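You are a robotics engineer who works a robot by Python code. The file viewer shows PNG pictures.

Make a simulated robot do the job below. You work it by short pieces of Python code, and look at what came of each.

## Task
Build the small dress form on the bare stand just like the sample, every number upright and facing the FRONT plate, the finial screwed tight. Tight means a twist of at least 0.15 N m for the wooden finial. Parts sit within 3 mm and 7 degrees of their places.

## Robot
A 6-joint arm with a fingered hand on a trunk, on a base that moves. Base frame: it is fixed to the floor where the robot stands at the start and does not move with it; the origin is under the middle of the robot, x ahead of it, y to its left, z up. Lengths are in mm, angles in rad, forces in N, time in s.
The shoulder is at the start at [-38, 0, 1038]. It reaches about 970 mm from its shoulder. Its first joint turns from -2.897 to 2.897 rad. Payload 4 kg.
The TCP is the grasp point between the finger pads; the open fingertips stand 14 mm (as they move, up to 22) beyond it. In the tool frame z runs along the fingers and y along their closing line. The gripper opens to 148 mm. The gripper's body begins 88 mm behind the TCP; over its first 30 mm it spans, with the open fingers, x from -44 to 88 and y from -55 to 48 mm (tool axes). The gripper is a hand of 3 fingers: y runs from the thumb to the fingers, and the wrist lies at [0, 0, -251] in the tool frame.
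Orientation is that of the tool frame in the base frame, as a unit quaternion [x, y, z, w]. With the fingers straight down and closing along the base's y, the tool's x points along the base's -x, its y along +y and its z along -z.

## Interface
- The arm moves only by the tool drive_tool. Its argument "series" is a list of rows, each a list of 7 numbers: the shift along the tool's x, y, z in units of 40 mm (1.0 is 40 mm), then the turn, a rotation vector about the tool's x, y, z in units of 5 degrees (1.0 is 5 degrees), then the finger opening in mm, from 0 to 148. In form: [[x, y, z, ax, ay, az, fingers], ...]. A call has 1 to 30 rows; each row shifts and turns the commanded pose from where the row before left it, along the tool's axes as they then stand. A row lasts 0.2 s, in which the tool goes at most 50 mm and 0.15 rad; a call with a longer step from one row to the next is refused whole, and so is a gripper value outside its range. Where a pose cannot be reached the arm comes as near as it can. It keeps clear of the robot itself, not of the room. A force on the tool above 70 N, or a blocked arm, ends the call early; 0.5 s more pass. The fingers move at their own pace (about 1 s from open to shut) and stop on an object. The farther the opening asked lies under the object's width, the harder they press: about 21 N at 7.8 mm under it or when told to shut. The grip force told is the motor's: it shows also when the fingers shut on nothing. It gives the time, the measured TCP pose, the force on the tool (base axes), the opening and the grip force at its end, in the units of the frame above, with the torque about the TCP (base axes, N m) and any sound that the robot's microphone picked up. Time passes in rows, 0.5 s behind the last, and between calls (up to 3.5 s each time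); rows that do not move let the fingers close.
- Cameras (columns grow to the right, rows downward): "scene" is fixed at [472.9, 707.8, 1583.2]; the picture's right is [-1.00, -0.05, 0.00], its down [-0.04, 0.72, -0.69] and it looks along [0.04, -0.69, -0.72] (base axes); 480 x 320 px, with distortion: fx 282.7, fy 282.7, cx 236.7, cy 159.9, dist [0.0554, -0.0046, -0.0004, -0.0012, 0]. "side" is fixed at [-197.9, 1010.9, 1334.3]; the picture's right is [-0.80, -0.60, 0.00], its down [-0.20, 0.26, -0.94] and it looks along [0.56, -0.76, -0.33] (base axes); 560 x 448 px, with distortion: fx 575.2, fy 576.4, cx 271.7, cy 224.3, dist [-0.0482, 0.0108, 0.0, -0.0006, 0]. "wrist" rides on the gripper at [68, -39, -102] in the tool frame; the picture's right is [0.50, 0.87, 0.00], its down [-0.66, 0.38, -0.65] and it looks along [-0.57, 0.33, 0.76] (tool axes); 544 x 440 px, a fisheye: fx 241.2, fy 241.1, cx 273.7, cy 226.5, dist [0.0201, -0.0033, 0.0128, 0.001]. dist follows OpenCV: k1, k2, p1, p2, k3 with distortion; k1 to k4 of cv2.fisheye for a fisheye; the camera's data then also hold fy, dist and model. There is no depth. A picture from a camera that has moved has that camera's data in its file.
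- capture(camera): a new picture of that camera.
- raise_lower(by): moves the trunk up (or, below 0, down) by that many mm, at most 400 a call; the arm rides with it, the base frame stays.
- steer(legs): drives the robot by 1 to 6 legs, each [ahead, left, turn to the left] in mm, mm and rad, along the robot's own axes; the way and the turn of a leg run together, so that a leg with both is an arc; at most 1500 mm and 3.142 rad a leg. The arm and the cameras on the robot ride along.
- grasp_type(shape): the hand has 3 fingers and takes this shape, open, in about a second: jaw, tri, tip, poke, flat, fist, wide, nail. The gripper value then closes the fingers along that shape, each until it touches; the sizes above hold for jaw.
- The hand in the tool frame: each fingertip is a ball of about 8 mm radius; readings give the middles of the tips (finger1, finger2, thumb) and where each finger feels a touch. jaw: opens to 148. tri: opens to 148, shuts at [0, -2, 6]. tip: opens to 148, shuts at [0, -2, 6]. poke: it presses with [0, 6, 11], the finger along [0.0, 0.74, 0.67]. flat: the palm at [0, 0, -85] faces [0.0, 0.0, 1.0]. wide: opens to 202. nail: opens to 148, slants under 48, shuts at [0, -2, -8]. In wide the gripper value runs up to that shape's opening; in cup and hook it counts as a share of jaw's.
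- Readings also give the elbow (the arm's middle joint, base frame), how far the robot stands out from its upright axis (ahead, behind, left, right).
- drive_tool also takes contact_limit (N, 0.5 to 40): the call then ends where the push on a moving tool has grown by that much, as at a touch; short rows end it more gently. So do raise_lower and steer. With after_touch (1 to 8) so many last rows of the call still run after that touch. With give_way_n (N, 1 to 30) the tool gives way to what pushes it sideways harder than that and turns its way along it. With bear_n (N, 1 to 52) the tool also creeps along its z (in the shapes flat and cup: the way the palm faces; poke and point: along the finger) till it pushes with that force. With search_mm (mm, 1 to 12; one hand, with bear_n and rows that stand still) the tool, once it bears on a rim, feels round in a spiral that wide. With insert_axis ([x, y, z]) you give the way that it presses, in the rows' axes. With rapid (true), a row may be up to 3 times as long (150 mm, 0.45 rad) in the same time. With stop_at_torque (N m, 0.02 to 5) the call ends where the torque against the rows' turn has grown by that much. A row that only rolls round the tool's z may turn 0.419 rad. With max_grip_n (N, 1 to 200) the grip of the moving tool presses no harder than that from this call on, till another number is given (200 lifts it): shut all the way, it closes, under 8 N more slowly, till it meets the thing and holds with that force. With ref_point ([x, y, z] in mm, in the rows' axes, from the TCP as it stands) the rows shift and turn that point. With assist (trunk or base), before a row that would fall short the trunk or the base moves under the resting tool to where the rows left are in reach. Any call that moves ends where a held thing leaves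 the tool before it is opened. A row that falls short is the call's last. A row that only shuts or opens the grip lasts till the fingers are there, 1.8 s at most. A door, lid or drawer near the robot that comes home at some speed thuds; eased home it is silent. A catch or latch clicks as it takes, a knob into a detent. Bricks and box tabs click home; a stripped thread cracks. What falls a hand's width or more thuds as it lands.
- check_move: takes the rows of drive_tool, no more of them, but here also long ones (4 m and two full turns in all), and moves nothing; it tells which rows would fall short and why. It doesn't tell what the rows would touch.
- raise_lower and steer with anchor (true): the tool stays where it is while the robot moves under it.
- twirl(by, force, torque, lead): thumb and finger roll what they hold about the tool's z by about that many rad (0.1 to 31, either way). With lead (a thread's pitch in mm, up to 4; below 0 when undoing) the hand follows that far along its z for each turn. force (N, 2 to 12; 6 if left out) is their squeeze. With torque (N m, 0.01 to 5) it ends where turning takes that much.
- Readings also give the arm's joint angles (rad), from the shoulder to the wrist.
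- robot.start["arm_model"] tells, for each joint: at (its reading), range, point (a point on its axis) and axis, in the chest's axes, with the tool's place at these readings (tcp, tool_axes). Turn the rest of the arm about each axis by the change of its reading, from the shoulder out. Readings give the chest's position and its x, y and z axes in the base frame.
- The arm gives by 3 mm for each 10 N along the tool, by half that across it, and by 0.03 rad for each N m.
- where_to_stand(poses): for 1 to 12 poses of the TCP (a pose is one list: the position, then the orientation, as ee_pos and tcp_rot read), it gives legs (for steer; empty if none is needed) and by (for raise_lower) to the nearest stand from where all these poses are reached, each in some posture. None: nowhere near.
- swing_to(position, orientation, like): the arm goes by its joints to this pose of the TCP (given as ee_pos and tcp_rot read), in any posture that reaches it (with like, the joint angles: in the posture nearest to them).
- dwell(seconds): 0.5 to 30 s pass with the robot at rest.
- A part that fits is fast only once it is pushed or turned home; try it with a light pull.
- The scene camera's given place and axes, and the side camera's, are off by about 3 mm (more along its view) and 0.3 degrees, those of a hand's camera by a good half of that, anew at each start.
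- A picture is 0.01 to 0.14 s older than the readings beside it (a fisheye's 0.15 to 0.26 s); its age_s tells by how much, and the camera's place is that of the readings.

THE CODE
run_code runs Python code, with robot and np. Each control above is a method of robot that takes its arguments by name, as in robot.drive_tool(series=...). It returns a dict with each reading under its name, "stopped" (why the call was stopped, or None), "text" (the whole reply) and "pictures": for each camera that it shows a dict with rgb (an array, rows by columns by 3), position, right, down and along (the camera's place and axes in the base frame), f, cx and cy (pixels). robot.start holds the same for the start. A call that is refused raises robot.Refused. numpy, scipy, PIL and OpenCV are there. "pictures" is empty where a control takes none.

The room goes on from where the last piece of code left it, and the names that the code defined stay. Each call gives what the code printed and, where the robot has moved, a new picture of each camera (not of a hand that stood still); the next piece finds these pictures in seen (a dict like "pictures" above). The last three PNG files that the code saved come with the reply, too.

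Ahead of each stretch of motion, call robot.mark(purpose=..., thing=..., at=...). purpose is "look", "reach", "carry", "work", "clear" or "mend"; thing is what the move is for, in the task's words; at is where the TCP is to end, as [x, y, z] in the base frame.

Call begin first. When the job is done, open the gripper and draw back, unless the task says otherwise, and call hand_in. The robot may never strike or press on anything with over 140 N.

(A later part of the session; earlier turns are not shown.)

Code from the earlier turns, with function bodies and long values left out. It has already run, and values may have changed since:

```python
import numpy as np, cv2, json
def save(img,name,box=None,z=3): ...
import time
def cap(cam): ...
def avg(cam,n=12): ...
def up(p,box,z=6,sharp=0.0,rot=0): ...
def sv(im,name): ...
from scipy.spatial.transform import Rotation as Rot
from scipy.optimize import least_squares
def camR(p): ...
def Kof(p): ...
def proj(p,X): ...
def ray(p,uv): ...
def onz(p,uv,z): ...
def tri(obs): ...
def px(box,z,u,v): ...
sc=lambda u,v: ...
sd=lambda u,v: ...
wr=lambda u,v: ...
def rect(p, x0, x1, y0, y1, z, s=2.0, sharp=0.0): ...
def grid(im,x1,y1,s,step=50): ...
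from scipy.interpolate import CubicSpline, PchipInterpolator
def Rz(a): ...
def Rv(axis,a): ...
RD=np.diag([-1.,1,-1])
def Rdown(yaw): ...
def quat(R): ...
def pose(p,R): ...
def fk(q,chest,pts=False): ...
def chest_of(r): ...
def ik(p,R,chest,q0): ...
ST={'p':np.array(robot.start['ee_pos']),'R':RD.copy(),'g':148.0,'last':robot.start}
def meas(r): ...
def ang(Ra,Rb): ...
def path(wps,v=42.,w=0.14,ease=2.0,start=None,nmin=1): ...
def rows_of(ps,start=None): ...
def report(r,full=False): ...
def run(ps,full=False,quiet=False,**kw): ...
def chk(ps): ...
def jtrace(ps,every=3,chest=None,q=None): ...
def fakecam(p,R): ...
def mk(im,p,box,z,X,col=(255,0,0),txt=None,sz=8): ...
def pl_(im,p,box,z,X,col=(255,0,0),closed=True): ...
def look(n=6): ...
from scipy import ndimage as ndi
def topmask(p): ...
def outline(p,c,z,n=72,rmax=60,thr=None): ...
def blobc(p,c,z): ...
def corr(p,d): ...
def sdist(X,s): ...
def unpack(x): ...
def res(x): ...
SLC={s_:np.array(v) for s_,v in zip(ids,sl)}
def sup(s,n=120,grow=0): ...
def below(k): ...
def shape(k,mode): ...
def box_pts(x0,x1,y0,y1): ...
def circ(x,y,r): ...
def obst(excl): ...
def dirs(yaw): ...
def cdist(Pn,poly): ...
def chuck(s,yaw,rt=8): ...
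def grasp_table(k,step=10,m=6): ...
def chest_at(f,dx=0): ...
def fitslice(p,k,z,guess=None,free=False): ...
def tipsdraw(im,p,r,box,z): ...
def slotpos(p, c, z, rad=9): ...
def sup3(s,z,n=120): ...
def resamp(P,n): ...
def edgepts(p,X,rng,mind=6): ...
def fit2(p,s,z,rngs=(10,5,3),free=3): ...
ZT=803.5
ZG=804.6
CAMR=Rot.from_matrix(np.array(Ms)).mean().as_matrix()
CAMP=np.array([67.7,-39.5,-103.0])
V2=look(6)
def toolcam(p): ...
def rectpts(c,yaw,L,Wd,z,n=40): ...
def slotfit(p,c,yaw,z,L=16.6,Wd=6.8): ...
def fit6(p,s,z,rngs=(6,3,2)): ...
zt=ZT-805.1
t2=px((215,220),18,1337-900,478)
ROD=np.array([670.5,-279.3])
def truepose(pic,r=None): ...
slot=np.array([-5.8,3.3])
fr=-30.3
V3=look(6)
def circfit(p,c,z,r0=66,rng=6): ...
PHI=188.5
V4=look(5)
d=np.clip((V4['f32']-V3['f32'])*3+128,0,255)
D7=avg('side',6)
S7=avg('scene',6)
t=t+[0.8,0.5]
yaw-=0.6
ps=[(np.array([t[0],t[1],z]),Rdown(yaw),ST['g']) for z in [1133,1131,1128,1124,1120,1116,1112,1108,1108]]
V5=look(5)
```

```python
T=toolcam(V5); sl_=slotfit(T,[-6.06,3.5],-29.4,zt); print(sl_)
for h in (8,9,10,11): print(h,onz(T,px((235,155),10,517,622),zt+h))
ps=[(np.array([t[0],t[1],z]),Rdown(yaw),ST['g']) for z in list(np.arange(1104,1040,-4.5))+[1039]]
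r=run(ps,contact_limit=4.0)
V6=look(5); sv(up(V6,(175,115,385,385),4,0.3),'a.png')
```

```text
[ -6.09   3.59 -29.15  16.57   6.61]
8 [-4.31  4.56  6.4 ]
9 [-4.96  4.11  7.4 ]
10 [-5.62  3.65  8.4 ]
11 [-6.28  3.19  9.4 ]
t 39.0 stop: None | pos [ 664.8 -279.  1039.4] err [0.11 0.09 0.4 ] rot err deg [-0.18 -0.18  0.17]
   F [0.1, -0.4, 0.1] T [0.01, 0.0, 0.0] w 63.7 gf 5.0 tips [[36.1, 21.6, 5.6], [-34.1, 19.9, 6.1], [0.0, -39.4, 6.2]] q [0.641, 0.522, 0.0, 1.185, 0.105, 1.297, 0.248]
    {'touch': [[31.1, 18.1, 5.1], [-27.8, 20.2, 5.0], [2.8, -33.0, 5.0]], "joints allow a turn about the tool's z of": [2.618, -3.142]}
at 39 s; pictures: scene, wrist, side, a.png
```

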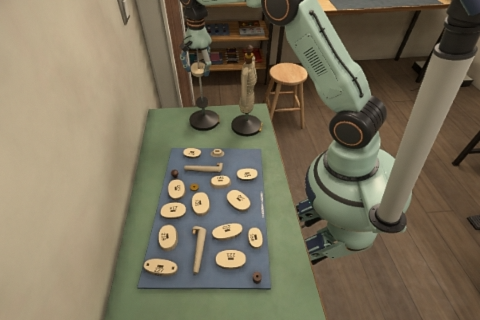

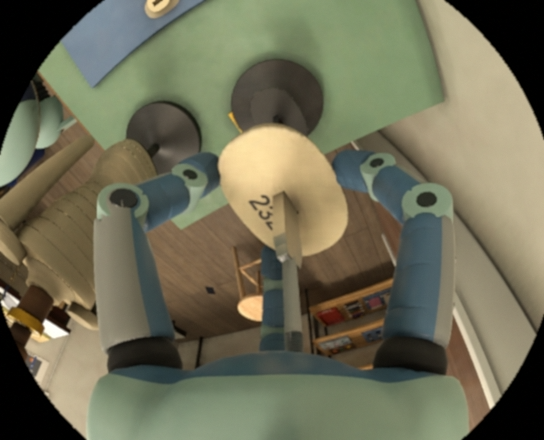

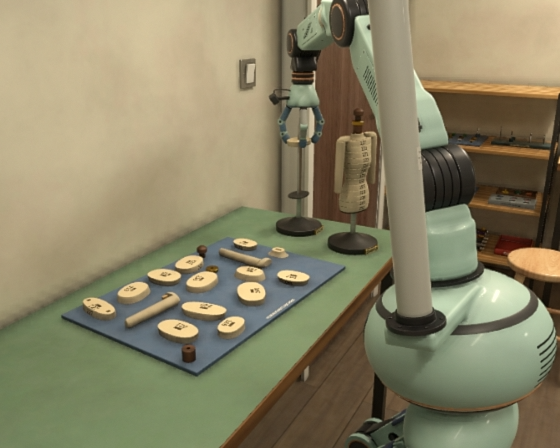

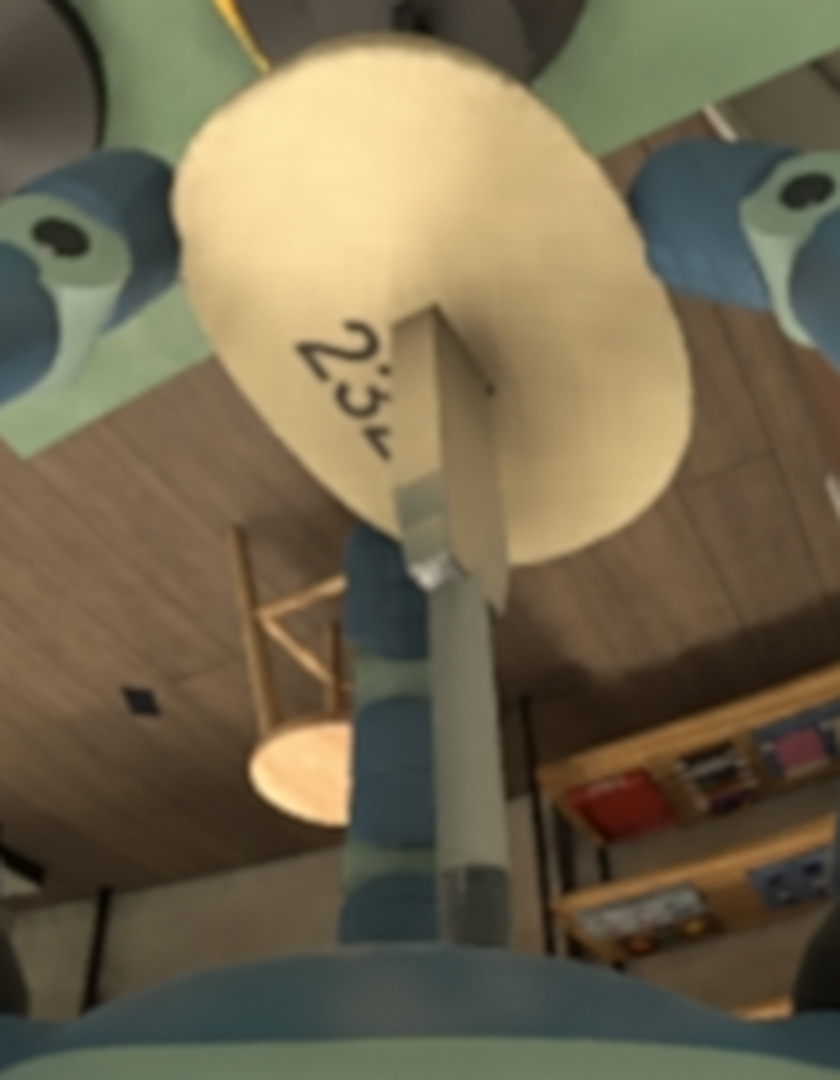

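```python
ROD=t+Rz(yaw)[:2,:2]@np.array([-6.09,3.55]); PHI=yaw-29.2+360; print(ROD,PHI)
REF=dict(V5=V5,V6=V6,V3=V3,V4=V4)
robot.mark(purpose='clear',thing='slice 232',at=[t[0],t[1],1142])
ps=[(ST['p'],ST['R'],82.)]*2
ps+=path([([t[0],t[1],1142],None,82)],v=40,start=ps[-1])
r=run(ps,full=True)
V7=look(5); D8=avg('side',4)
sv(np.concatenate([up(V7,(205,40,355,230),5,0.3),up(D8,(270,120,330,239),8,0.5)[:950]],1),'a.png')
```

```text
[ 671.67 -278.15] 188.70000000000002
t 41.3 stop: None | pos [ 663.5 -277.3 1142.2] err [-1.19  1.79  0.2 ] rot err deg [-0.29 -0.22  0.17]
   F [0.1, 0.3, 0.0] T [0.0, -0.03, 0.01] w 82.0 gf 0.0 tips [[43.5, 25.2, 5.0], [-41.7, 24.1, 5.7], [-0.3, -48.2, 5.5]] q [0.66, 0.51, 0.0, 0.909, 0.105, 1.583, 0.26]
    {"joints allow a turn about the tool's z of": [2.618, -3.142], 'heard': 'thud'}
time_s: 41.3
ee_pos: [663.5, -277.3, 1142.2]
tcp_rot: [0.945, 0.326, 0.001, 0.003]
ft_force: [0.1, 0.3, 0.0]
wrist_torque: [0.0, -0.03, 0.01]
gripper_width: 82.0
grasp_force: 0.0
shape: jaw
fingertips: [[43.5, 25.2, 5.0], [-41.7, 24.1, 5.7], [-0.3, -48.2, 5.5]]
joint angles: [0.66, 0.51, 0.0, 0.909, 0.105, 1.583, 0.26]
elbow: [386.2, -71.8, 1347.9]
joints allow a turn about the tool's z of: [2.618, -3.142]
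trunk travel left (down, up): [-226.0, 91.0]
robot x, y, heading: [199.6, 58.8, 0.003]
stands out: [542.0, 302.0, 346.0, 415.0]
chest position: [135.8, 59.9, 1079.2]
chest axes: [[0.9858, 0.0026, -0.1682], [-0.0027, 1.0, 0.0], [0.1682, 0.0004, 0.9858]]
heard: thud
at 41 s; pictures: scene, wrist, side, a.png
```

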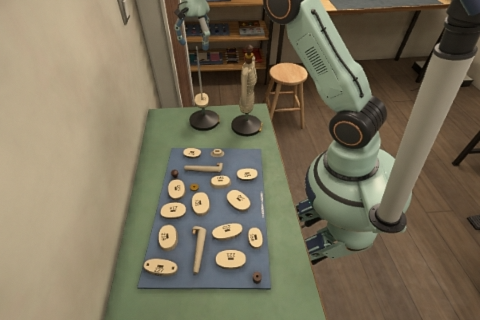

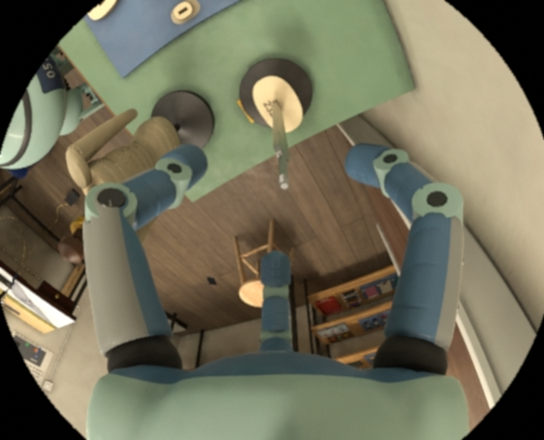

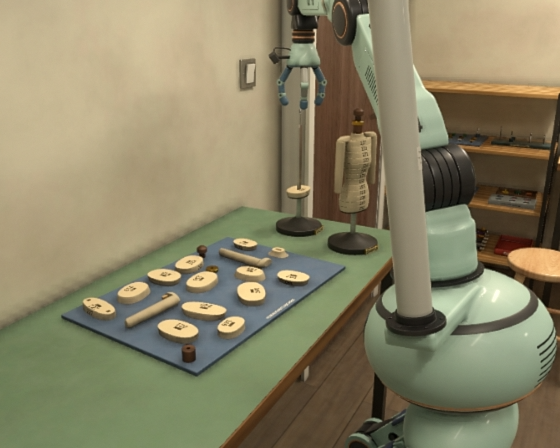

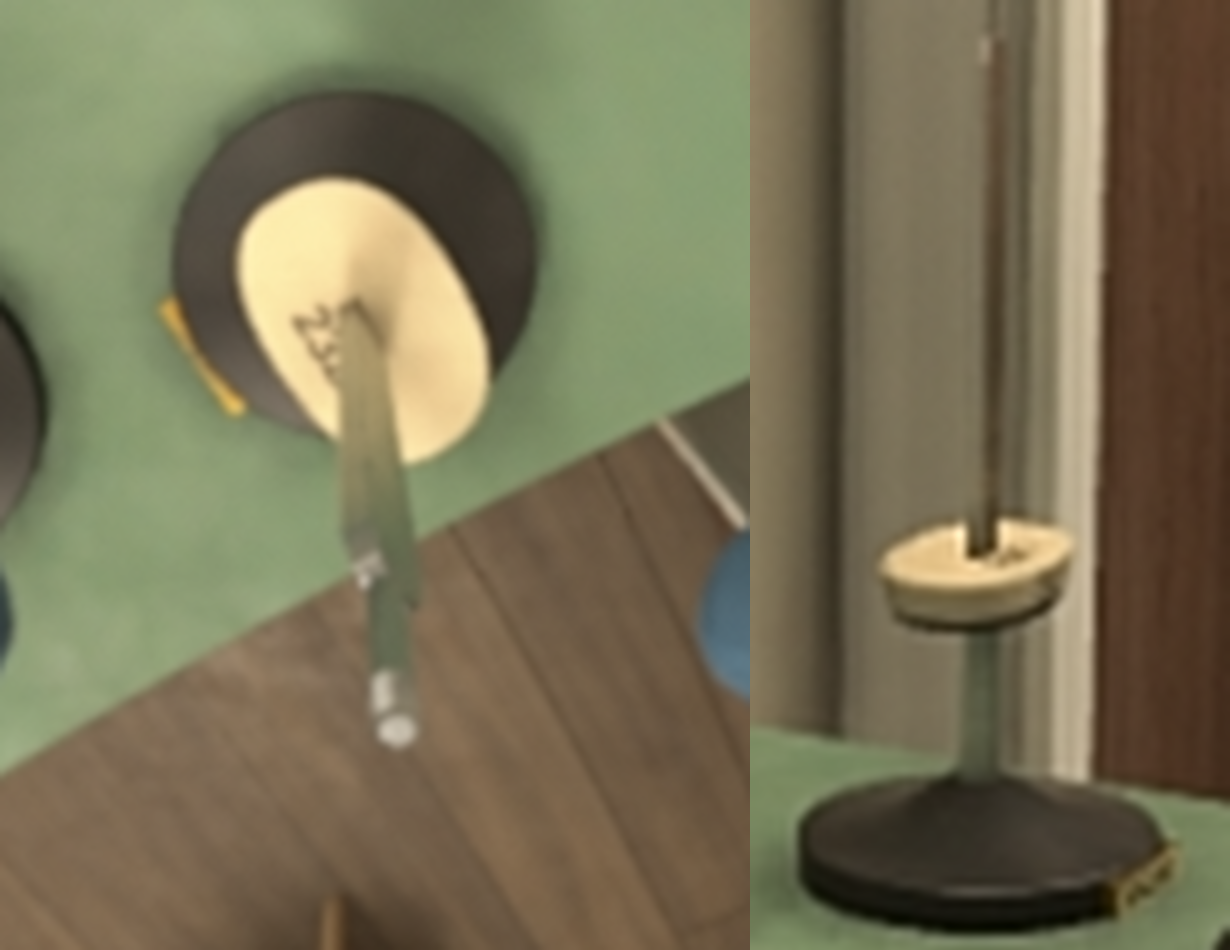

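```python
def lcn(p):
    g=p['f32'].mean(-1); g=np.log(g+12); h=cv2.GaussianBlur(g,(0,0),0.7)-cv2.GaussianBlur(g,(0,0),4)
    return np.clip(128+h*350,0,255).astype(np.uint8)
def handmask():
    m=np.full((440,544),255,np.uint8)
    yy,xx=np.mgrid[:440,:544]; m[np.hypot(xx-273.7,yy-226.5)>268]=0
    cv2.fillPoly(m,[np.array([(80,440),(80,370),(98,335),(80,185),(150,165),(175,135),(205,135),(225,112),(270,100),(320,115),(350,135),(405,135),(470,180),(462,345),(478,380),(478,440)])],0)
    return m
HM=handmask()
m=HM.copy(); cv2.circle(m,(277,105),36,0,-1); cv2.fillPoly(m,[np.array([(0,40),(70,50),(105,100),(70,150),(0,185)])],0)
cv2.fillPoly(m,[np.array([(70,0),(235,0),(130,62)])],0)
m2=np.zeros_like(m); cv2.fillPoly(m2,[np.array([(170,250),(215,235),(250,275),(250,340),(192,345)])],255); cv2.fillPoly(m2,[np.array([(303,275),(350,260),(383,240),(378,335),(303,340)])],255); m|=m2
G7=lcn(V7); F0=cv2.goodFeaturesToTrack(G7,260,0.01,6,mask=m,blockSize=5).reshape(-1,2)
LK=dict(winSize=(13,13),criteria=(3,40,0.005))
def track(Ga,Gb,pa,guess,lv=1):
    pb,st,er=cv2.calcOpticalFlowPyrLK(Ga,Gb,pa.astype(np.float32),guess.astype(np.float32).copy(),flags=cv2.OPTFLOW_USE_INITIAL_FLOW,maxLevel=lv,**LK)
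    return pb.reshape(-1,2).astype(float),st.ravel()>0
def ncc(Ga,Gb,pa,pb):
    o=[]
    for a,b in zip(pa,pb):
        A=cv2.getRectSubPix(Ga,(11,11),tuple(map(float,a)),patchType=cv2.CV_32F); B=cv2.getRectSubPix(Gb,(11,11),tuple(map(float,b)),patchType=cv2.CV_32F)
        A=A-A.mean();B=B-B.mean(); o.append((A*B).sum()/np.sqrt((A*A).sum()*(B*B).sum()+1e-6))
    return np.array(o)
R0=ray(V7,F0); oth=[V5,V6,V2]; Gs=[lcn(p) for p in oth]
inv=np.linspace(1/2500,1/170,110); sc_=np.zeros((len(inv),len(F0)))
for i,iv in enumerate(inv):
    X=V7['position']+R0/iv
    for p,G in zip(oth,Gs):
        uv=np.clip(proj(p,X),0,[543,439]); sc_[i]+=np.clip(ncc(G7,G,F0,uv),0,1)*(2 if p is V5 else 1)
dep=1/inv[sc_.argmax(0)]; X0=V7['position']+R0*dep[:,None]
BV=[V2,V3,V4,V5,V6]; TR=[]
for p in BV:
    G=lcn(p); g=np.clip(proj(p,X0),0,[543,439]); pb,st=track(G7,G,F0,g,0); pb=np.clip(pb,0,[543,439])
    ok=st&(ncc(G7,G,F0,pb)>0.8)&(np.linalg.norm(pb-g,axis=1)<3.5); TR.append((pb,ok)); print(ok.sum(),end=' ')
keep=(TR[3][1].astype(int)+TR[0][1]+TR[4][1]>=2)&TR[1][1]; print(keep.sum())
F1=F0[keep]; R1=R0[keep]; n=keep.sum()
def resb(x):
    X=V7['position']+R1/x[30:,None]*1000; o=[]
    for i,p in enumerate(BV):
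        pb,ok=TR[i]; e=(proj(corr(p,x[6*i:6*i+6]),X)-pb[keep])*ok[keep][:,None]; o.append(e.ravel()/0.3)
    o.append((x[:30].reshape(5,6)/[1,1,1,.15,.15,.15]).ravel())
    return np.concatenate(o)
t0=time.time(); so=least_squares(resb,np.r_[np.zeros(30),1000/dep[keep]],loss='cauchy',max_nfev=25); print(time.time()-t0,so.x[:30].reshape(5,6))
X1=V7['position']+R1/so.x[30:,None]*1000
BC=[corr(p,so.x[6*i:6*i+6]) for i,p in enumerate(BV)]
im=up(V7,(0,0,544,440),3)
for f_,X in zip(F1,X1): cv2.circle(im,tuple((f_*3+1).astype(int)),3,(255,0,0),-1); cv2.putText(im,'%d'%X[2],tuple((f_*3+4).astype(int)),0,0.4,(255,255,255),1)
sv(im,'a.png')
```

```text
85 122 112 103 66 83
4.760475397109985 [[-0.08 -0.1  -0.11 -0.07  0.15  0.21]
 [ 0.06 -0.37 -0.73 -0.06  0.13  0.15]
 [-0.13  0.06 -0.28 -0.04  0.26  0.14]
 [-0.17 -0.3  -0.37 -0.03  0.19  0.28]
 [-0.06 -0.17 -0.1  -0.06  0.24  0.04]]
at 41 s; pictures: a.png
```

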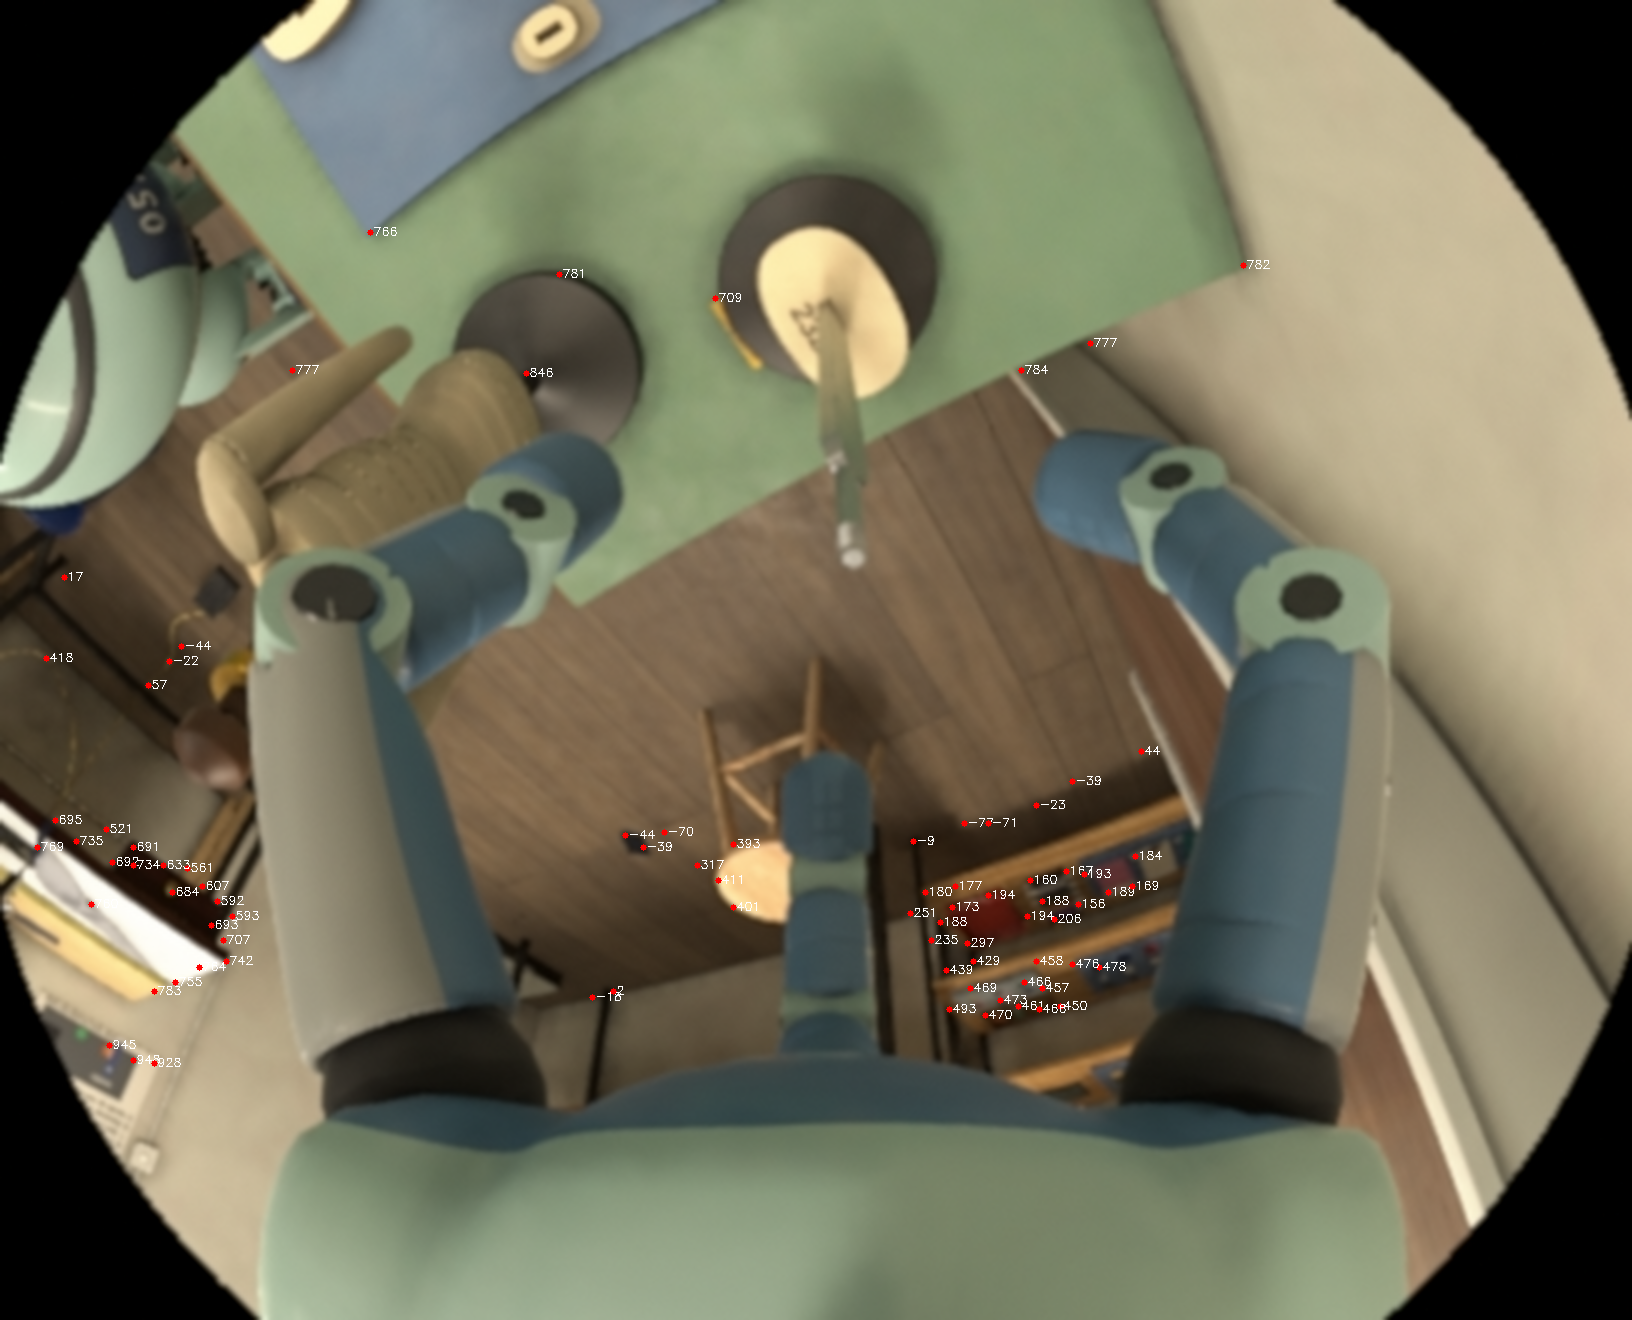

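```python
def logim(p): return np.stack([cv2.GaussianBlur(np.log(p['f32'][...,k]+12),(0,0),0.7) for k in range(3)],-1)
def prof(Lg,P,N,ss):
    Q=P[:,None]+N[:,None]*ss[None,:,None]; Tn=np.stack([-N[:,1],N[:,0]],-1); o=0
    for a in (-1,0,1):
        Qa=Q+a*Tn[:,None]
        o=o+np.stack([ndi.map_coordinates(Lg[...,k],[Qa[...,1],Qa[...,0]],order=1,mode='nearest') for k in range(3)],-1)
    return o/3
L7=logim(V7)
gx=np.stack([cv2.Sobel(L7[...,k],cv2.CV_32F,1,0) for k in range(3)],-1); gy=np.stack([cv2.Sobel(L7[...,k],cv2.CV_32F,0,1) for k in range(3)],-1)
a_,b_,c_=(gx*gx).sum(-1),(gx*gy).sum(-1),(gy*gy).sum(-1); th=0.5*np.arctan2(2*b_,a_-c_); mag=np.sqrt(a_+c_)
ed=cv2.Canny((np.cos(th)*mag*200).astype(np.int16),(np.sin(th)*mag*200).astype(np.int16),60,110,L2gradient=True)>0
Z=np.zeros((440,544),np.float32)
cv2.line(Z,(85,22),(123,78),787,5); cv2.polylines(Z,[np.array([(123,78),(165,46),(200,23),(235,3)])],False,787,5)
cv2.polylines(Z,[np.array([(205,195),(245,170),(290,146),(340,123),(413,90)])],False,783,6); cv2.polylines(Z,[np.array([(414,88),(403,48),(387,5)])],False,783,5)
cv2.polylines(Z,[np.array([(62,48),(105,105)])],False,783,5)
cv2.ellipse(Z,(276,93),(36,35),0,130,385,790,6); cv2.ellipse(Z,(183,121),(31,31),0,195,390,790,6)
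ii,jj=np.nonzero(ed&(Z>0)&(HM>0)); EP=np.stack([jj,ii],-1).astype(float); EN=np.stack([np.cos(th[ii,jj]),np.sin(th[ii,jj])],-1)
EX=np.array([onz(V7,q,z) for q,z in zip(EP,Z[ii,jj])])
s_ref=np.arange(-2.5,2.51,.25); EREF=np.gradient(prof(L7,EP,EN,s_ref),axis=1)
far=X1[:,2]<760; far|=F1[:,1]>260; FF=F1[far]; FX=X1[far]
def register(p,verbose=False):
    Lg=logim(p); G=lcn(p); d=np.zeros(6)
    for it in range(2):
        q=corr(p,d); P=proj(q,EX); ss=np.arange(-5,5.01,.25); g=np.gradient(prof(Lg,P,EN,ss),axis=1); nr=len(s_ref)
        cc=np.stack([(g[:,k:k+nr]*EREF).sum((1,2))/np.sqrt((g[:,k:k+nr]**2).sum((1,2))*(EREF**2).sum((1,2))+1e-12) for k in range(len(ss)-nr+1)],1)
        k=np.clip(cc.argmax(1),1,cc.shape[1]-2); i=np.arange(len(k)); dd=0.5*(cc[i,k-1]-cc[i,k+1])/(cc[i,k-1]-2*cc[i,k]+cc[i,k+1]-1e-9)
        off=(k+np.clip(dd,-1,1))*.25-2.5; oke=cc[i,k]>0.93; obs=P+EN*off[:,None]
        gq=np.clip(proj(q,FX),0,[543,439]); pb,st=track(G7,G,FF,gq,0); pb=np.clip(pb,0,[543,439]); okf=st&(ncc(G7,G,FF,pb)>0.85)
        def f(d):
            q=corr(p,d)
            return np.r_[((proj(q,EX[oke])-obs[oke])*EN[oke]).sum(1)/0.2,(proj(q,FX[okf])-pb[okf]).ravel()/0.15,d/[2,2,2,.4,.4,.4]]
        so=least_squares(f,d,loss='cauchy'); d=so.x
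    if verbose: print('   reg',oke.sum(),okf.sum(),d,'sd',np.sqrt(np.diag(np.linalg.inv(so.jac.T@so.jac)))[:3])
    return corr(p,d)
def toolof(q):
    R=(CAMR.T@camR(q)).T; return q['position']-R@CAMP,R
RV={}
for nm,p in (('V2',V2),('V3',V3),('V4',V4),('V5',V5),('V6',V6),('V7',V7)):
    q=register(p,True); RV[nm]=q; pc,Rc=toolof(q); print(nm,pc,np.degrees(Rot.from_matrix(Rc@Rdown(-142.1).T).as_rotvec()))
    if nm in('V3','V4','V5'):
        s3={'V3':[-5.76,3.34],'V4':[-6.06,3.49],'V5':[-6.09,3.59]}[nm]; print('      slot bottom',pc+Rc@RD@np.array([*s3,zt-15.3]))
tip7=px((205,40),5,397,732)
print(tri([(RV['V7'],tip7),(RV['V5'],px((235,155),10,517,622)),(RV['V2'],t2)]))
```

```text
reg 1106 73 [-3.67  0.86 -1.93 -0.09  0.09  0.16] sd [0.15 0.11 0.07]
V2 [ 716.11 -233.45 1149.7 ] [0.04 0.06 0.2 ]
   reg 1209 76 [-0.   -0.18 -2.75 -0.08  0.11  0.14] sd [0.08 0.07 0.05]
V3 [ 662.33 -277.83 1141.69] [ 0.08 -0.16 -0.18]
      slot bottom [ 668.98 -276.93 1124.81]
   reg 1203 73 [-1.85  1.12 -1.54 -0.07  0.22  0.14] sd [0.09 0.07 0.06]
V4 [ 661.67 -278.48 1134.46] [-0.02 -0.1   0.65]
      slot bottom [ 668.62 -277.44 1117.57]
   reg 1160 74 [-1.82 -0.17 -2.   -0.04  0.14  0.29] sd [0.09 0.07 0.06]
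V5 [ 662.21 -278.04 1110.  ] [ 0.04 -0.08  0.14]
      slot bottom [ 669.25 -277.1  1093.11]
   reg 1071 56 [-2.92  0.92 -2.06 -0.11  0.16  0.02] sd [0.11 0.07 0.06]
V6 [ 661.69 -278.21 1040.42] [ 0.12 -0.15  0.11]
   reg 1209 76 [-0.01 -0.01 -0.    0.    0.   -0.  ] sd [0.06 0.05 0.04]
V7 [ 662.46 -276.99 1140.62] [-0.1  -0.2   0.13]
(array([ 669.29, -275.7 , 1120.44]), [array([-0.03, -0.09]), array([-0.26, -0.25]), array([0.18, 0.23])])
at 41 s; pictures: none, as the robot has not moved
```

```python
DONE=[232]; TGT=np.array([669.25,-276.9]); OFFS=np.array([2.4,-1.05]); CUR={}
def curyaw(): R=ST['R']@RD.T; return np.degrees(np.arctan2(R[1,0],R[0,0]))
ST['yaw']=-142.1
def ypath(wps,**kw):
    """waypoints (p,yaw,g) with the tool straight down; yaw is continuous"""
    out=[]; p0,y0,g0=np.array(ST['p']),ST['yaw'],ST['g']
    P=[p0]+[np.array(w[0],float) for w in wps]; Y=[y0]; G=[g0]
    for w in wps: Y.append(Y[-1] if w[1] is None else w[1]); G.append(G[-1] if w[2] is None else w[2])
    P=np.array(P); Y=np.array(Y,float); v=kw.get('v',42.); w_=kw.get('w',8.2); ease=kw.get('ease',2.)
    T=np.r_[0,np.cumsum(np.maximum(np.maximum(np.linalg.norm(np.diff(P,axis=0),axis=1)/v,np.abs(np.diff(Y))/w_),1e-3))]
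    fn=PchipInterpolator(T,np.c_[P,Y]); tt=np.linspace(0,T[-1],800); pp=fn(tt)
    Sg=np.r_[0,np.cumsum(np.maximum(np.linalg.norm(np.diff(pp[:,:3],axis=0),axis=1)/v,np.abs(np.diff(pp[:,3]))/w_)+1e-9)]; L=Sg[-1]
    n=max(1,int(np.ceil(L)))
    while True:
        k=np.arange(n)+.5; vel=np.minimum(1,np.minimum(k,n-k)/ease+0.15)
        if vel.sum()>=L: break
        n+=1
    tk=np.clip(np.interp(np.cumsum(vel)/vel.sum()*L,Sg,tt),0,T[-1]); tk[-1]=T[-1]
    gs=np.interp(tk,T,G); gl=g0; g2=[]
    for g in gs:   # the opening changes by steps of at least 3 mm
        if abs(g-gl)>=3 and (abs(G[-1]-g)>=3 or g==G[-1]): gl=g
        g2.append(gl)
    g2[-1]=G[-1]
    return [(q[:3],Rdown(q[3]),float(g)) for q,g in zip(fn(tk),g2)],Y[-1]
def ygo(wps,extra=0,check=True,drive={},quiet=False,**kw):
    ps,y=ypath(wps,**kw); ps+=[ps[-1]]*extra
    if check:
        tx=robot.check_move(series=rows_of(ps[:30]))['text']
        assert 'every row is in reach' in tx,tx
    r=run(ps,quiet=quiet,**drive); ST['yaw']=y if not r['stopped'] else y+((curyaw()-y+180)%360-180); return r
def wrap(a,lo): return (a-lo)%360+lo
def plan(k,rel):
    s=shape(k,'mid'); yaw=wrap(s[2]+rel,-275); c,r_,an=chuck(s,yaw); return c,r_,yaw
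def reach(k,rel=30,m=6):
    c,r_,yaw=plan(k,rel); g=2*(r_+m-8); CUR.update(k=k,rel=rel,g=g,r=r_)
    print(k,c,r_,yaw); p0=ST['p']; y0=ST['yaw']; a=np.array([655,-190.]); 
    robot.mark(purpose='reach',thing='slice %d'%k,at=[c[0],c[1],ZG])
    mid=0.45*a+0.55*c
    r=ygo([([*a,1135],y0+0.15*(yaw-y0),None),([*mid,990],y0+0.62*(yaw-y0),g),([*c,855],yaw,g),([*c,828],yaw,g)],extra=1)
    return refine()
def refine():
    k=CUR['k']; p=look(4); s,e,n=fit2(p,SLC[k],ZT,(14,6,3)); s5=fit2(p,s,ZT,(3,),free=5)[0]
    print('fit',s[:3],e,n,'shift',s[:3]-SLC[k][:3],'size',s5[3:5]-s[3:5])
    im=up(p,(150,50,400,300),3); pl_(im,p,(150,50),3,sup3(s,ZT)); sv(im,'a.png')
    CUR['fit']=s; CUR['ok']=e<0.5 and n>70; CUR['pic']=p
    return s
reach(240)
```

```text
240 [490.57 151.56] 43.34023198171281 -104.0643485796075
t 44.9 stop: None | pos [491.  150.7 828.8] err [ 0.43 -0.86  0.8 ] rot err deg [-0.18 -0.14  0.1 ]
   F [-0.2, -0.5, 0.8] T [0.02, 0.03, 0.01] w 82.3 gf 0.0 tips [[43.5, 25.2, 5.0], [-42.8, 24.3, 5.8], [-0.3, -48.2, 5.5]] q [-0.278, 0.278, 0.0, 2.384, -0.154, 0.319, 0.663]
    {"joints allow a turn about the tool's z of": [2.269, -3.665]}
fit [ 495.12  157.53 -133.43] 0.27 120 shift [-0.01  1.26  0.63] size [-0.33 -0.23]
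at 45 s; pictures: scene, wrist, side, a.png
```

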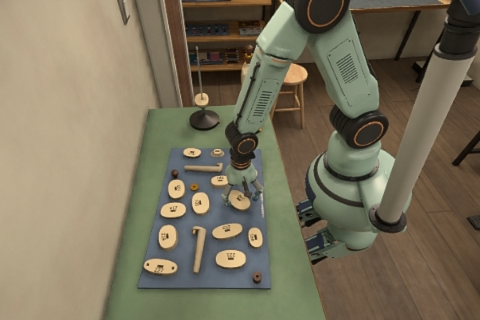

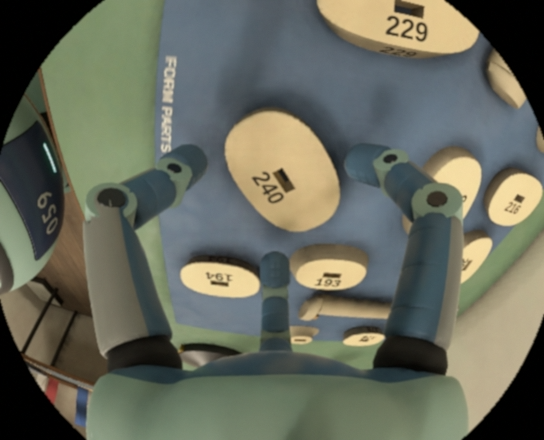

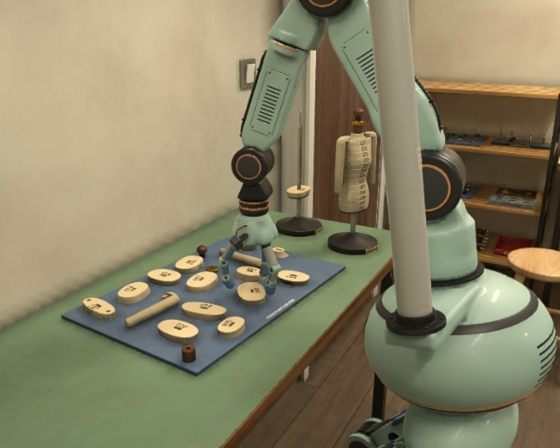

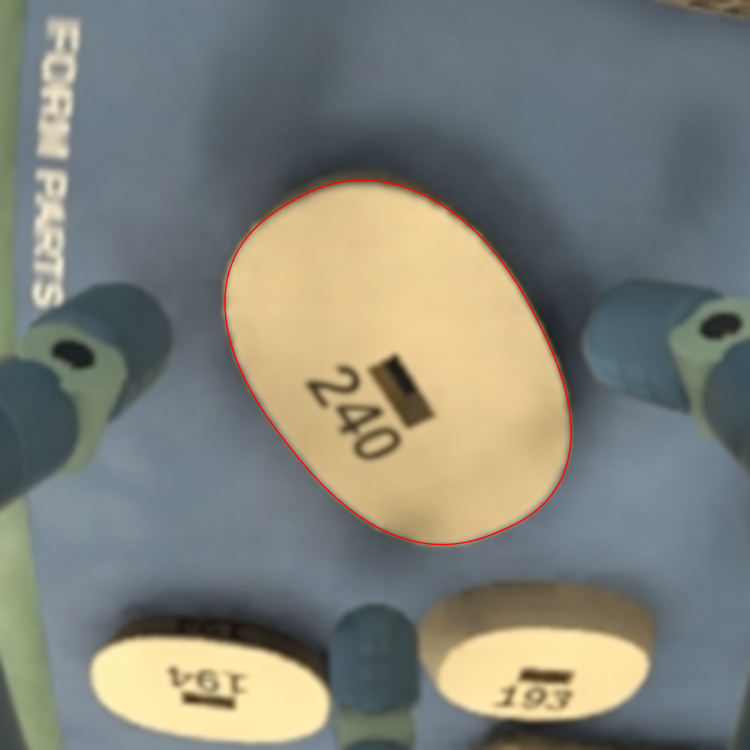

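```python
def inhand(p,k,s0,z=None,show=True):
    T=toolcam(p); z=ZT-805.1 if z is None else z
    s,e,n=fit2(T,np.r_[s0,SLC[k][3:]],z,(8,4,2),free=3); s=fit2(T,s,z,(2,),free=5)[0]
    d6=fit6(T,np.r_[s[:3],SLC[k][3:]],z,(3,2))
    fv=Rz(s[2])[:2,0]; best=None
    for o in np.arange(-9,7,.5):     # darkest slot-shaped patch on the slice's middle line
        P=np.array([[a,b] for a in np.linspace(-2.8,2.8,7) for b in np.linspace(-7,7,11)])@Rz(s[2])[:2,:2].T+s[:2]+o*fv
        uv=proj(T,np.c_[P,np.full(len(P),z)]); v=np.percentile(ndi.map_coordinates(p['f32'][...,0],[uv[:,1],uv[:,0]],order=1),90)
        if best is None or v<best[0]: best=(v,o)
    sl_=slotfit(T,s[:2]+best[1]*fv,s[2],z)
    print('in hand',s[:5],e,n,'| 6dof',d6[0][2:],'| slot',sl_,'off',(sl_[:2]-s[:2])@Rz(s[2])[:2,:2])
    if show:
        im=up(p,(190,100,370,280),4); pl_(im,T,(190,100),4,sup3(s,z)); pl_(im,T,(190,100),4,rectpts(sl_[:2],sl_[2],sl_[3],sl_[4],z),(0,255,255)); sv(im,'b.png')
    return s,sl_,d6[0]
def grab(force=5,under=5):
    k=CUR['k']; assert CUR['ok']; SLC[k][:3]=CUR['fit'][:3]
    c,r_,yaw=plan(k,CUR['rel']); yaw=ST['yaw']+((yaw-ST['yaw']+180)%360-180); g=CUR['g']; w=2*(r_-8)
    ps,y=ypath([([*c,818],yaw,g),([*c,ZG],yaw,g)],v=12); ST['yaw']=y
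    ps+=[(ps[-1][0],ps[-1][1],x) for x in (w+6.5,w+2.5,w-1.5,w-under,w-under,w-under)]
    r=run(ps,max_grip_n=force)
    p=look(4); s0=np.r_[Rz(-yaw)[:2,:2]@(SLC[k][:2]-c),SLC[k][2]-yaw]
    CUR['s'],CUR['slot'],CUR['d6']=inhand(p,k,s0); CUR['held']=len(r.get('touch',[]))==3 and r['grasp_force']>3
grab()
```

```text
t 47.9 stop: None | pos [490.9 153.3 805.1] err [0.28 0.53 0.5 ] rot err deg [-0.07  0.09 -0.06]
   F [0.1, -0.4, -0.5] T [0.01, -0.04, -0.01] w 66.5 gf 2.0 tips [[36.4, 21.0, 5.9], [-34.6, 20.7, 5.8], [0.4, -40.8, 5.5]] q [-0.279, 0.351, 0.0, 2.382, -0.194, 0.25, 0.7]
    {'mean force': [0.18, -0.22, 0.4], 'touch': [[32.5, 17.7, 6.3], [-28.8, 20.2, 6.3], [3.4, -35.5, 6.2]], "joints allow a turn about the tool's z of": [2.269, -3.665]}
in hand [ -7.57   2.55 -29.86  44.46  28.97] 0.19 120 | 6dof [ -2.96 -28.38  -0.39  -3.04] | slot [ -5.85   1.91 -28.98  16.66   6.68] off [1.82 0.3 ]
at 48 s; pictures: scene, wrist, side, b.png
```

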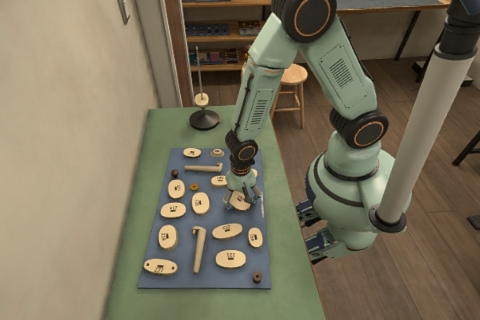

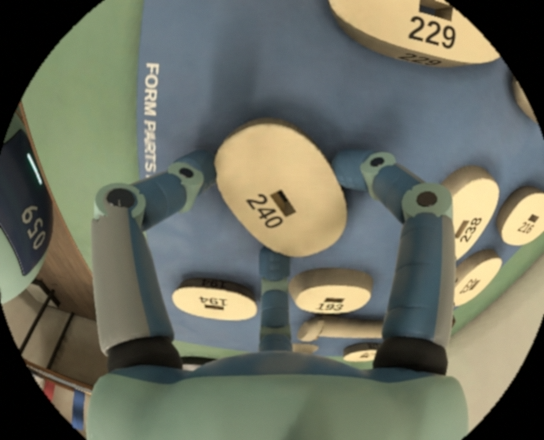

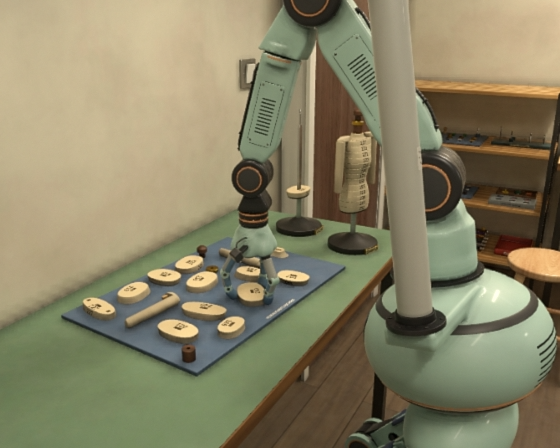

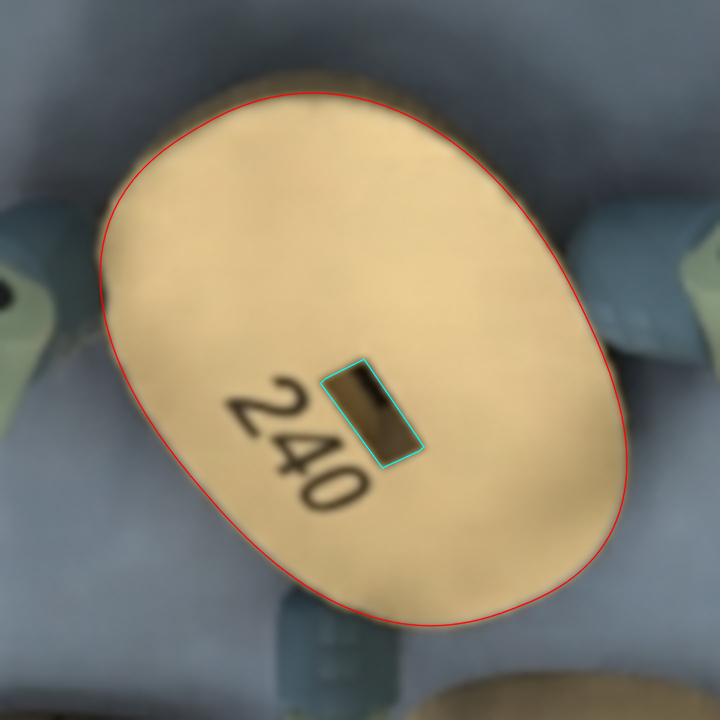

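```python
def carry(pre=None):
    k=CUR['k']; sl_=CUR['slot']; fr=(sl_[2]+CUR['s'][2])/2; y1=wrap(PHI-fr,-290); y0=ST['yaw']
    t=TGT+OFFS-Rz(y1)[:2,:2]@sl_[:2]; p0=ST['p'].copy(); a=np.array([655,-185.]); mid=0.45*a+0.55*p0[:2]
    robot.mark(purpose='carry',thing='slice %s'%k,at=[t[0],t[1],1039])
    g=pre or ST['g']; ST['g']=g
    ps,y=ypath([([p0[0],p0[1],p0[2]+35],y0,g),([*mid,1000],y0+0.42*(y1-y0),g),([*a,1142],y0+0.85*(y1-y0),g),([*t,1156],y1,g),([*t,1141],y1,g)],v=38)
    if pre: ps=[(ST['p'],ST['R'],g)]*2+ps
    ps+=[ps[-1]]
    tx=robot.check_move(series=rows_of(ps[:30]))['text']; assert 'every row is in reach' in tx,tx
    r=run(ps); ST['yaw']=y; print(len(ps),'rows')
    if r['stopped']: return
    align()
def align():
    k=CUR['k']; p=look(6); s,sl_,d6=inhand(p,k,CUR['s'][:3]); CUR['moved']=sl_[:3]-CUR['slot'][:3]; print('moved in hand',CUR['moved'],'dz',d6[2]-CUR['d6'][2],'tilt',d6[4:]-CUR['d6'][4:])
    q=register(p,True); pc,Rc=toolof(q); sw=pc+Rc@RD@np.array([sl_[0],sl_[1],ZT-805.1-15.3])
    Rf=Rc@RD; yw=np.degrees(np.arctan2(Rf[1,0],Rf[0,0])); fr=(sl_[2]+s[2])/2
    CUR['corr']=TGT-sw[:2]; CUR['dyaw']=(PHI+0.1-(yw+fr)+180)%360-180
    print('slot bottom',sw,'corr',CUR['corr'],'dyaw',round(CUR['dyaw'],2),'cmd-reg',ST['p']-pc)
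carry(pre=62.5)
```

```text
t 52.7 stop: None | pos [ 666.  -280.4 1142.9] err [ 0.13 -0.34  1.9 ] rot err deg [0.11 0.04 0.41]
   F [-0.4, 0.6, 0.4] T [-0.01, -0.01, 0.01] w 66.4 gf 4.6 tips [[36.0, 20.8, 5.8], [-34.5, 21.1, 6.2], [0.4, -40.8, 5.5]] q [0.66, 0.529, 0.0, 0.874, 0.103, 1.606, 0.255]
    {'touch': [[32.7, 17.7, 5.3], [-28.2, 19.5, 4.7], [3.4, -35.8, 6.3]], "joints allow a turn about the tool's z of": [2.618, -3.142]}
22 rows
in hand [ -7.8    3.34 -29.41  44.52  28.97] 0.14 114 | 6dof [ -2.75 -28.    -0.04  -2.69] | slot [ -6.3    2.39 -29.28  16.78   6.63] off [ 1.77 -0.09]
moved in hand [-0.45  0.49 -0.3 ] dz 0.20930080675300333 tilt [0.35 0.35]
   reg 1209 76 [-1.93  0.79 -0.39 -0.    0.16  0.18] sd [0.09 0.07 0.06]
slot bottom [ 670.36 -275.88 1125.92] corr [-1.11 -1.02] dyaw -0.26 cmd-reg [ 1.86 -2.08 -1.84]
at 53 s; pictures: scene, wrist, side, b.png
```

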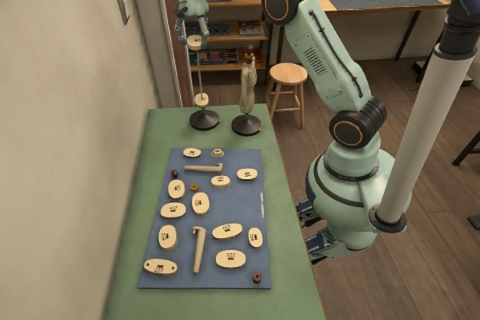

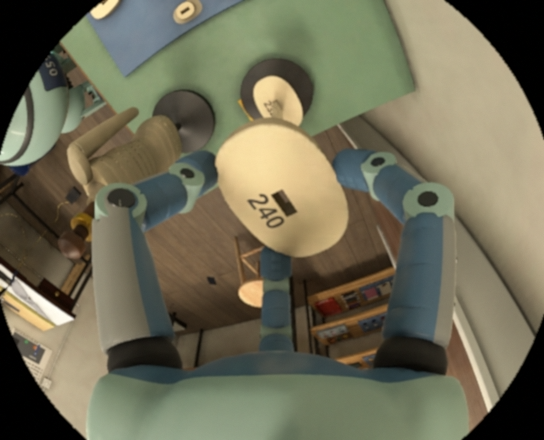

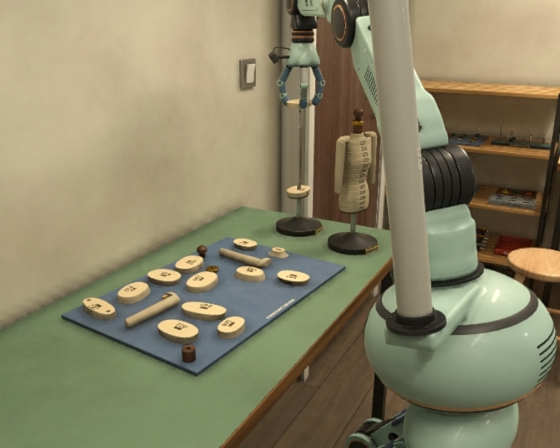

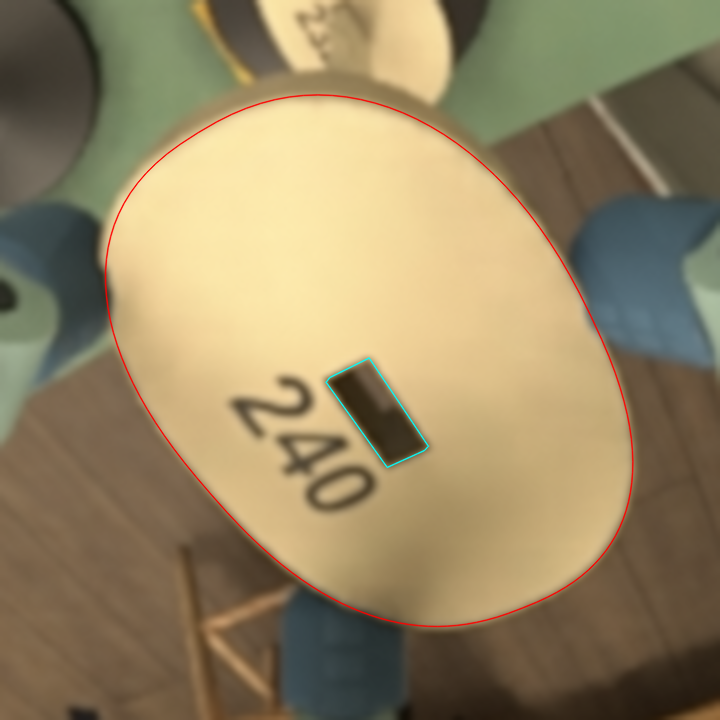

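```python
def thread(zend=1039,limit=4.5):
    d=ST['p'][:2]-CUR['cmdreg'] if False else None
    cr=CUR['corr']; ol=cr+(OFFS-CUR['cr'][:2])      # by the picture; by the offset seen while descending
    dxy=np.array([0.5*cr[0]+0.5*ol[0],0.25*cr[1]+0.75*ol[1]]); t=ST['p'][:2]+dxy; y=ST['yaw']+CUR['dyaw']*0.7
    z0=ST['p'][2]; zs=[z0-2,z0-5,z0-8,z0-11]; n=int(np.ceil((zs[-1]-zend)/4.9)); zs+=list(np.linspace(zs[-1],zend,n+1)[1:])
    print('corr used',dxy)
    ps=[(np.array([t[0],t[1],z]),Rdown(y),ST['g']) for z in zs]; ST['yaw']=y; CUR['t']=t
    r=run(ps,contact_limit=limit)
    if r['stopped']: ST['p']=np.array([t[0],t[1],r['ee_pos'][2]-0.5]); ST['R']=Rdown(y)
    CUR['on']=not r['stopped']; return r
def release():
    k=CUR['k']; t=ST['p'][:2].copy(); g=float(np.round(ST['g']+20))
    robot.mark(purpose='clear',thing='slice %s'%k,at=[t[0],t[1],1142])
    ps=[(ST['p'],ST['R'],g)]*2; ps+=path([([t[0],t[1],1142],None,g)],v=42,start=ps[-1])
    r=run(ps); DONE.append(k); stack()
def stack(name='c.png'):
    Dn=avg('side',4); im=up(Dn,(272,100,330,215),7,0.6); p=seen_w=robot.capture(camera='wrist')['pictures']['wrist']
    w=up(p,(205,40,355,201),5,0.3); sv(np.concatenate([w,im],1),name)
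CUR['cr']=np.array([1.86,-2.08])
_al=align
def align():
    k=CUR['k']; p=look(6); s,sl_,d6=inhand(p,k,CUR['s'][:3]); CUR['moved']=sl_[:3]-CUR['slot'][:3]; print('moved in hand',CUR['moved'],'dz',round(d6[2]-CUR['d6'][2],2),'tilt',d6[4:]-CUR['d6'][4:])
    q=register(p,True); pc,Rc=toolof(q); sw=pc+Rc@RD@np.array([sl_[0],sl_[1],ZT-805.1-15.3])
    Rf=Rc@RD; yw=np.degrees(np.arctan2(Rf[1,0],Rf[0,0])); fr=(sl_[2]+s[2])/2
    CUR['corr']=TGT-sw[:2]; CUR['dyaw']=(PHI+0.1-(yw+fr)+180)%360-180; CUR['cr']=ST['p']-pc
    print('slot bottom',sw,'corr',CUR['corr'],'dyaw',round(CUR['dyaw'],2),'cmd-reg',CUR['cr'])
r=thread()
if CUR['on']: release()
```

```text
corr used [-0.84 -0.25]
t 57.8 stop: None | pos [ 663.4 -280.6 1039. ] err [-1.63 -0.29  0.  ] rot err deg [ 0.    0.   -0.13]
   F [0.2, 1.5, 0.0] T [0.01, -0.01, -0.02] w 66.3 gf 4.6 tips [[36.9, 19.8, 6.0], [-34.5, 21.1, 6.2], [0.4, -40.8, 5.5]] q [0.644, 0.529, 0.0, 1.173, 0.105, 1.309, 0.248]
    {'touch': [[32.2, 17.2, 4.7], [-28.3, 19.5, 5.5], [2.3, -36.3, 5.4]], "joints allow a turn about the tool's z of": [2.618, -3.142]}
t 60.0 stop: None | pos [ 663.3 -280.  1142.4] err [-1.73  0.31  0.4 ] rot err deg [-0.14 -0.29 -0.02]
   F [0.3, -0.6, -0.2] T [-0.01, 0.0, 0.02] w 81.8 gf 0.1 tips [[43.2, 24.9, 6.1], [-42.0, 25.0, 6.4], [-0.1, -49.5, 6.7]] q [0.663, 0.517, 0.0, 0.895, 0.105, 1.593, 0.258]
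    {"joints allow a turn about the tool's z of": [2.618, -3.142], 'heard': 'thud'}
at 60 s; pictures: scene, wrist, side, c.png
```

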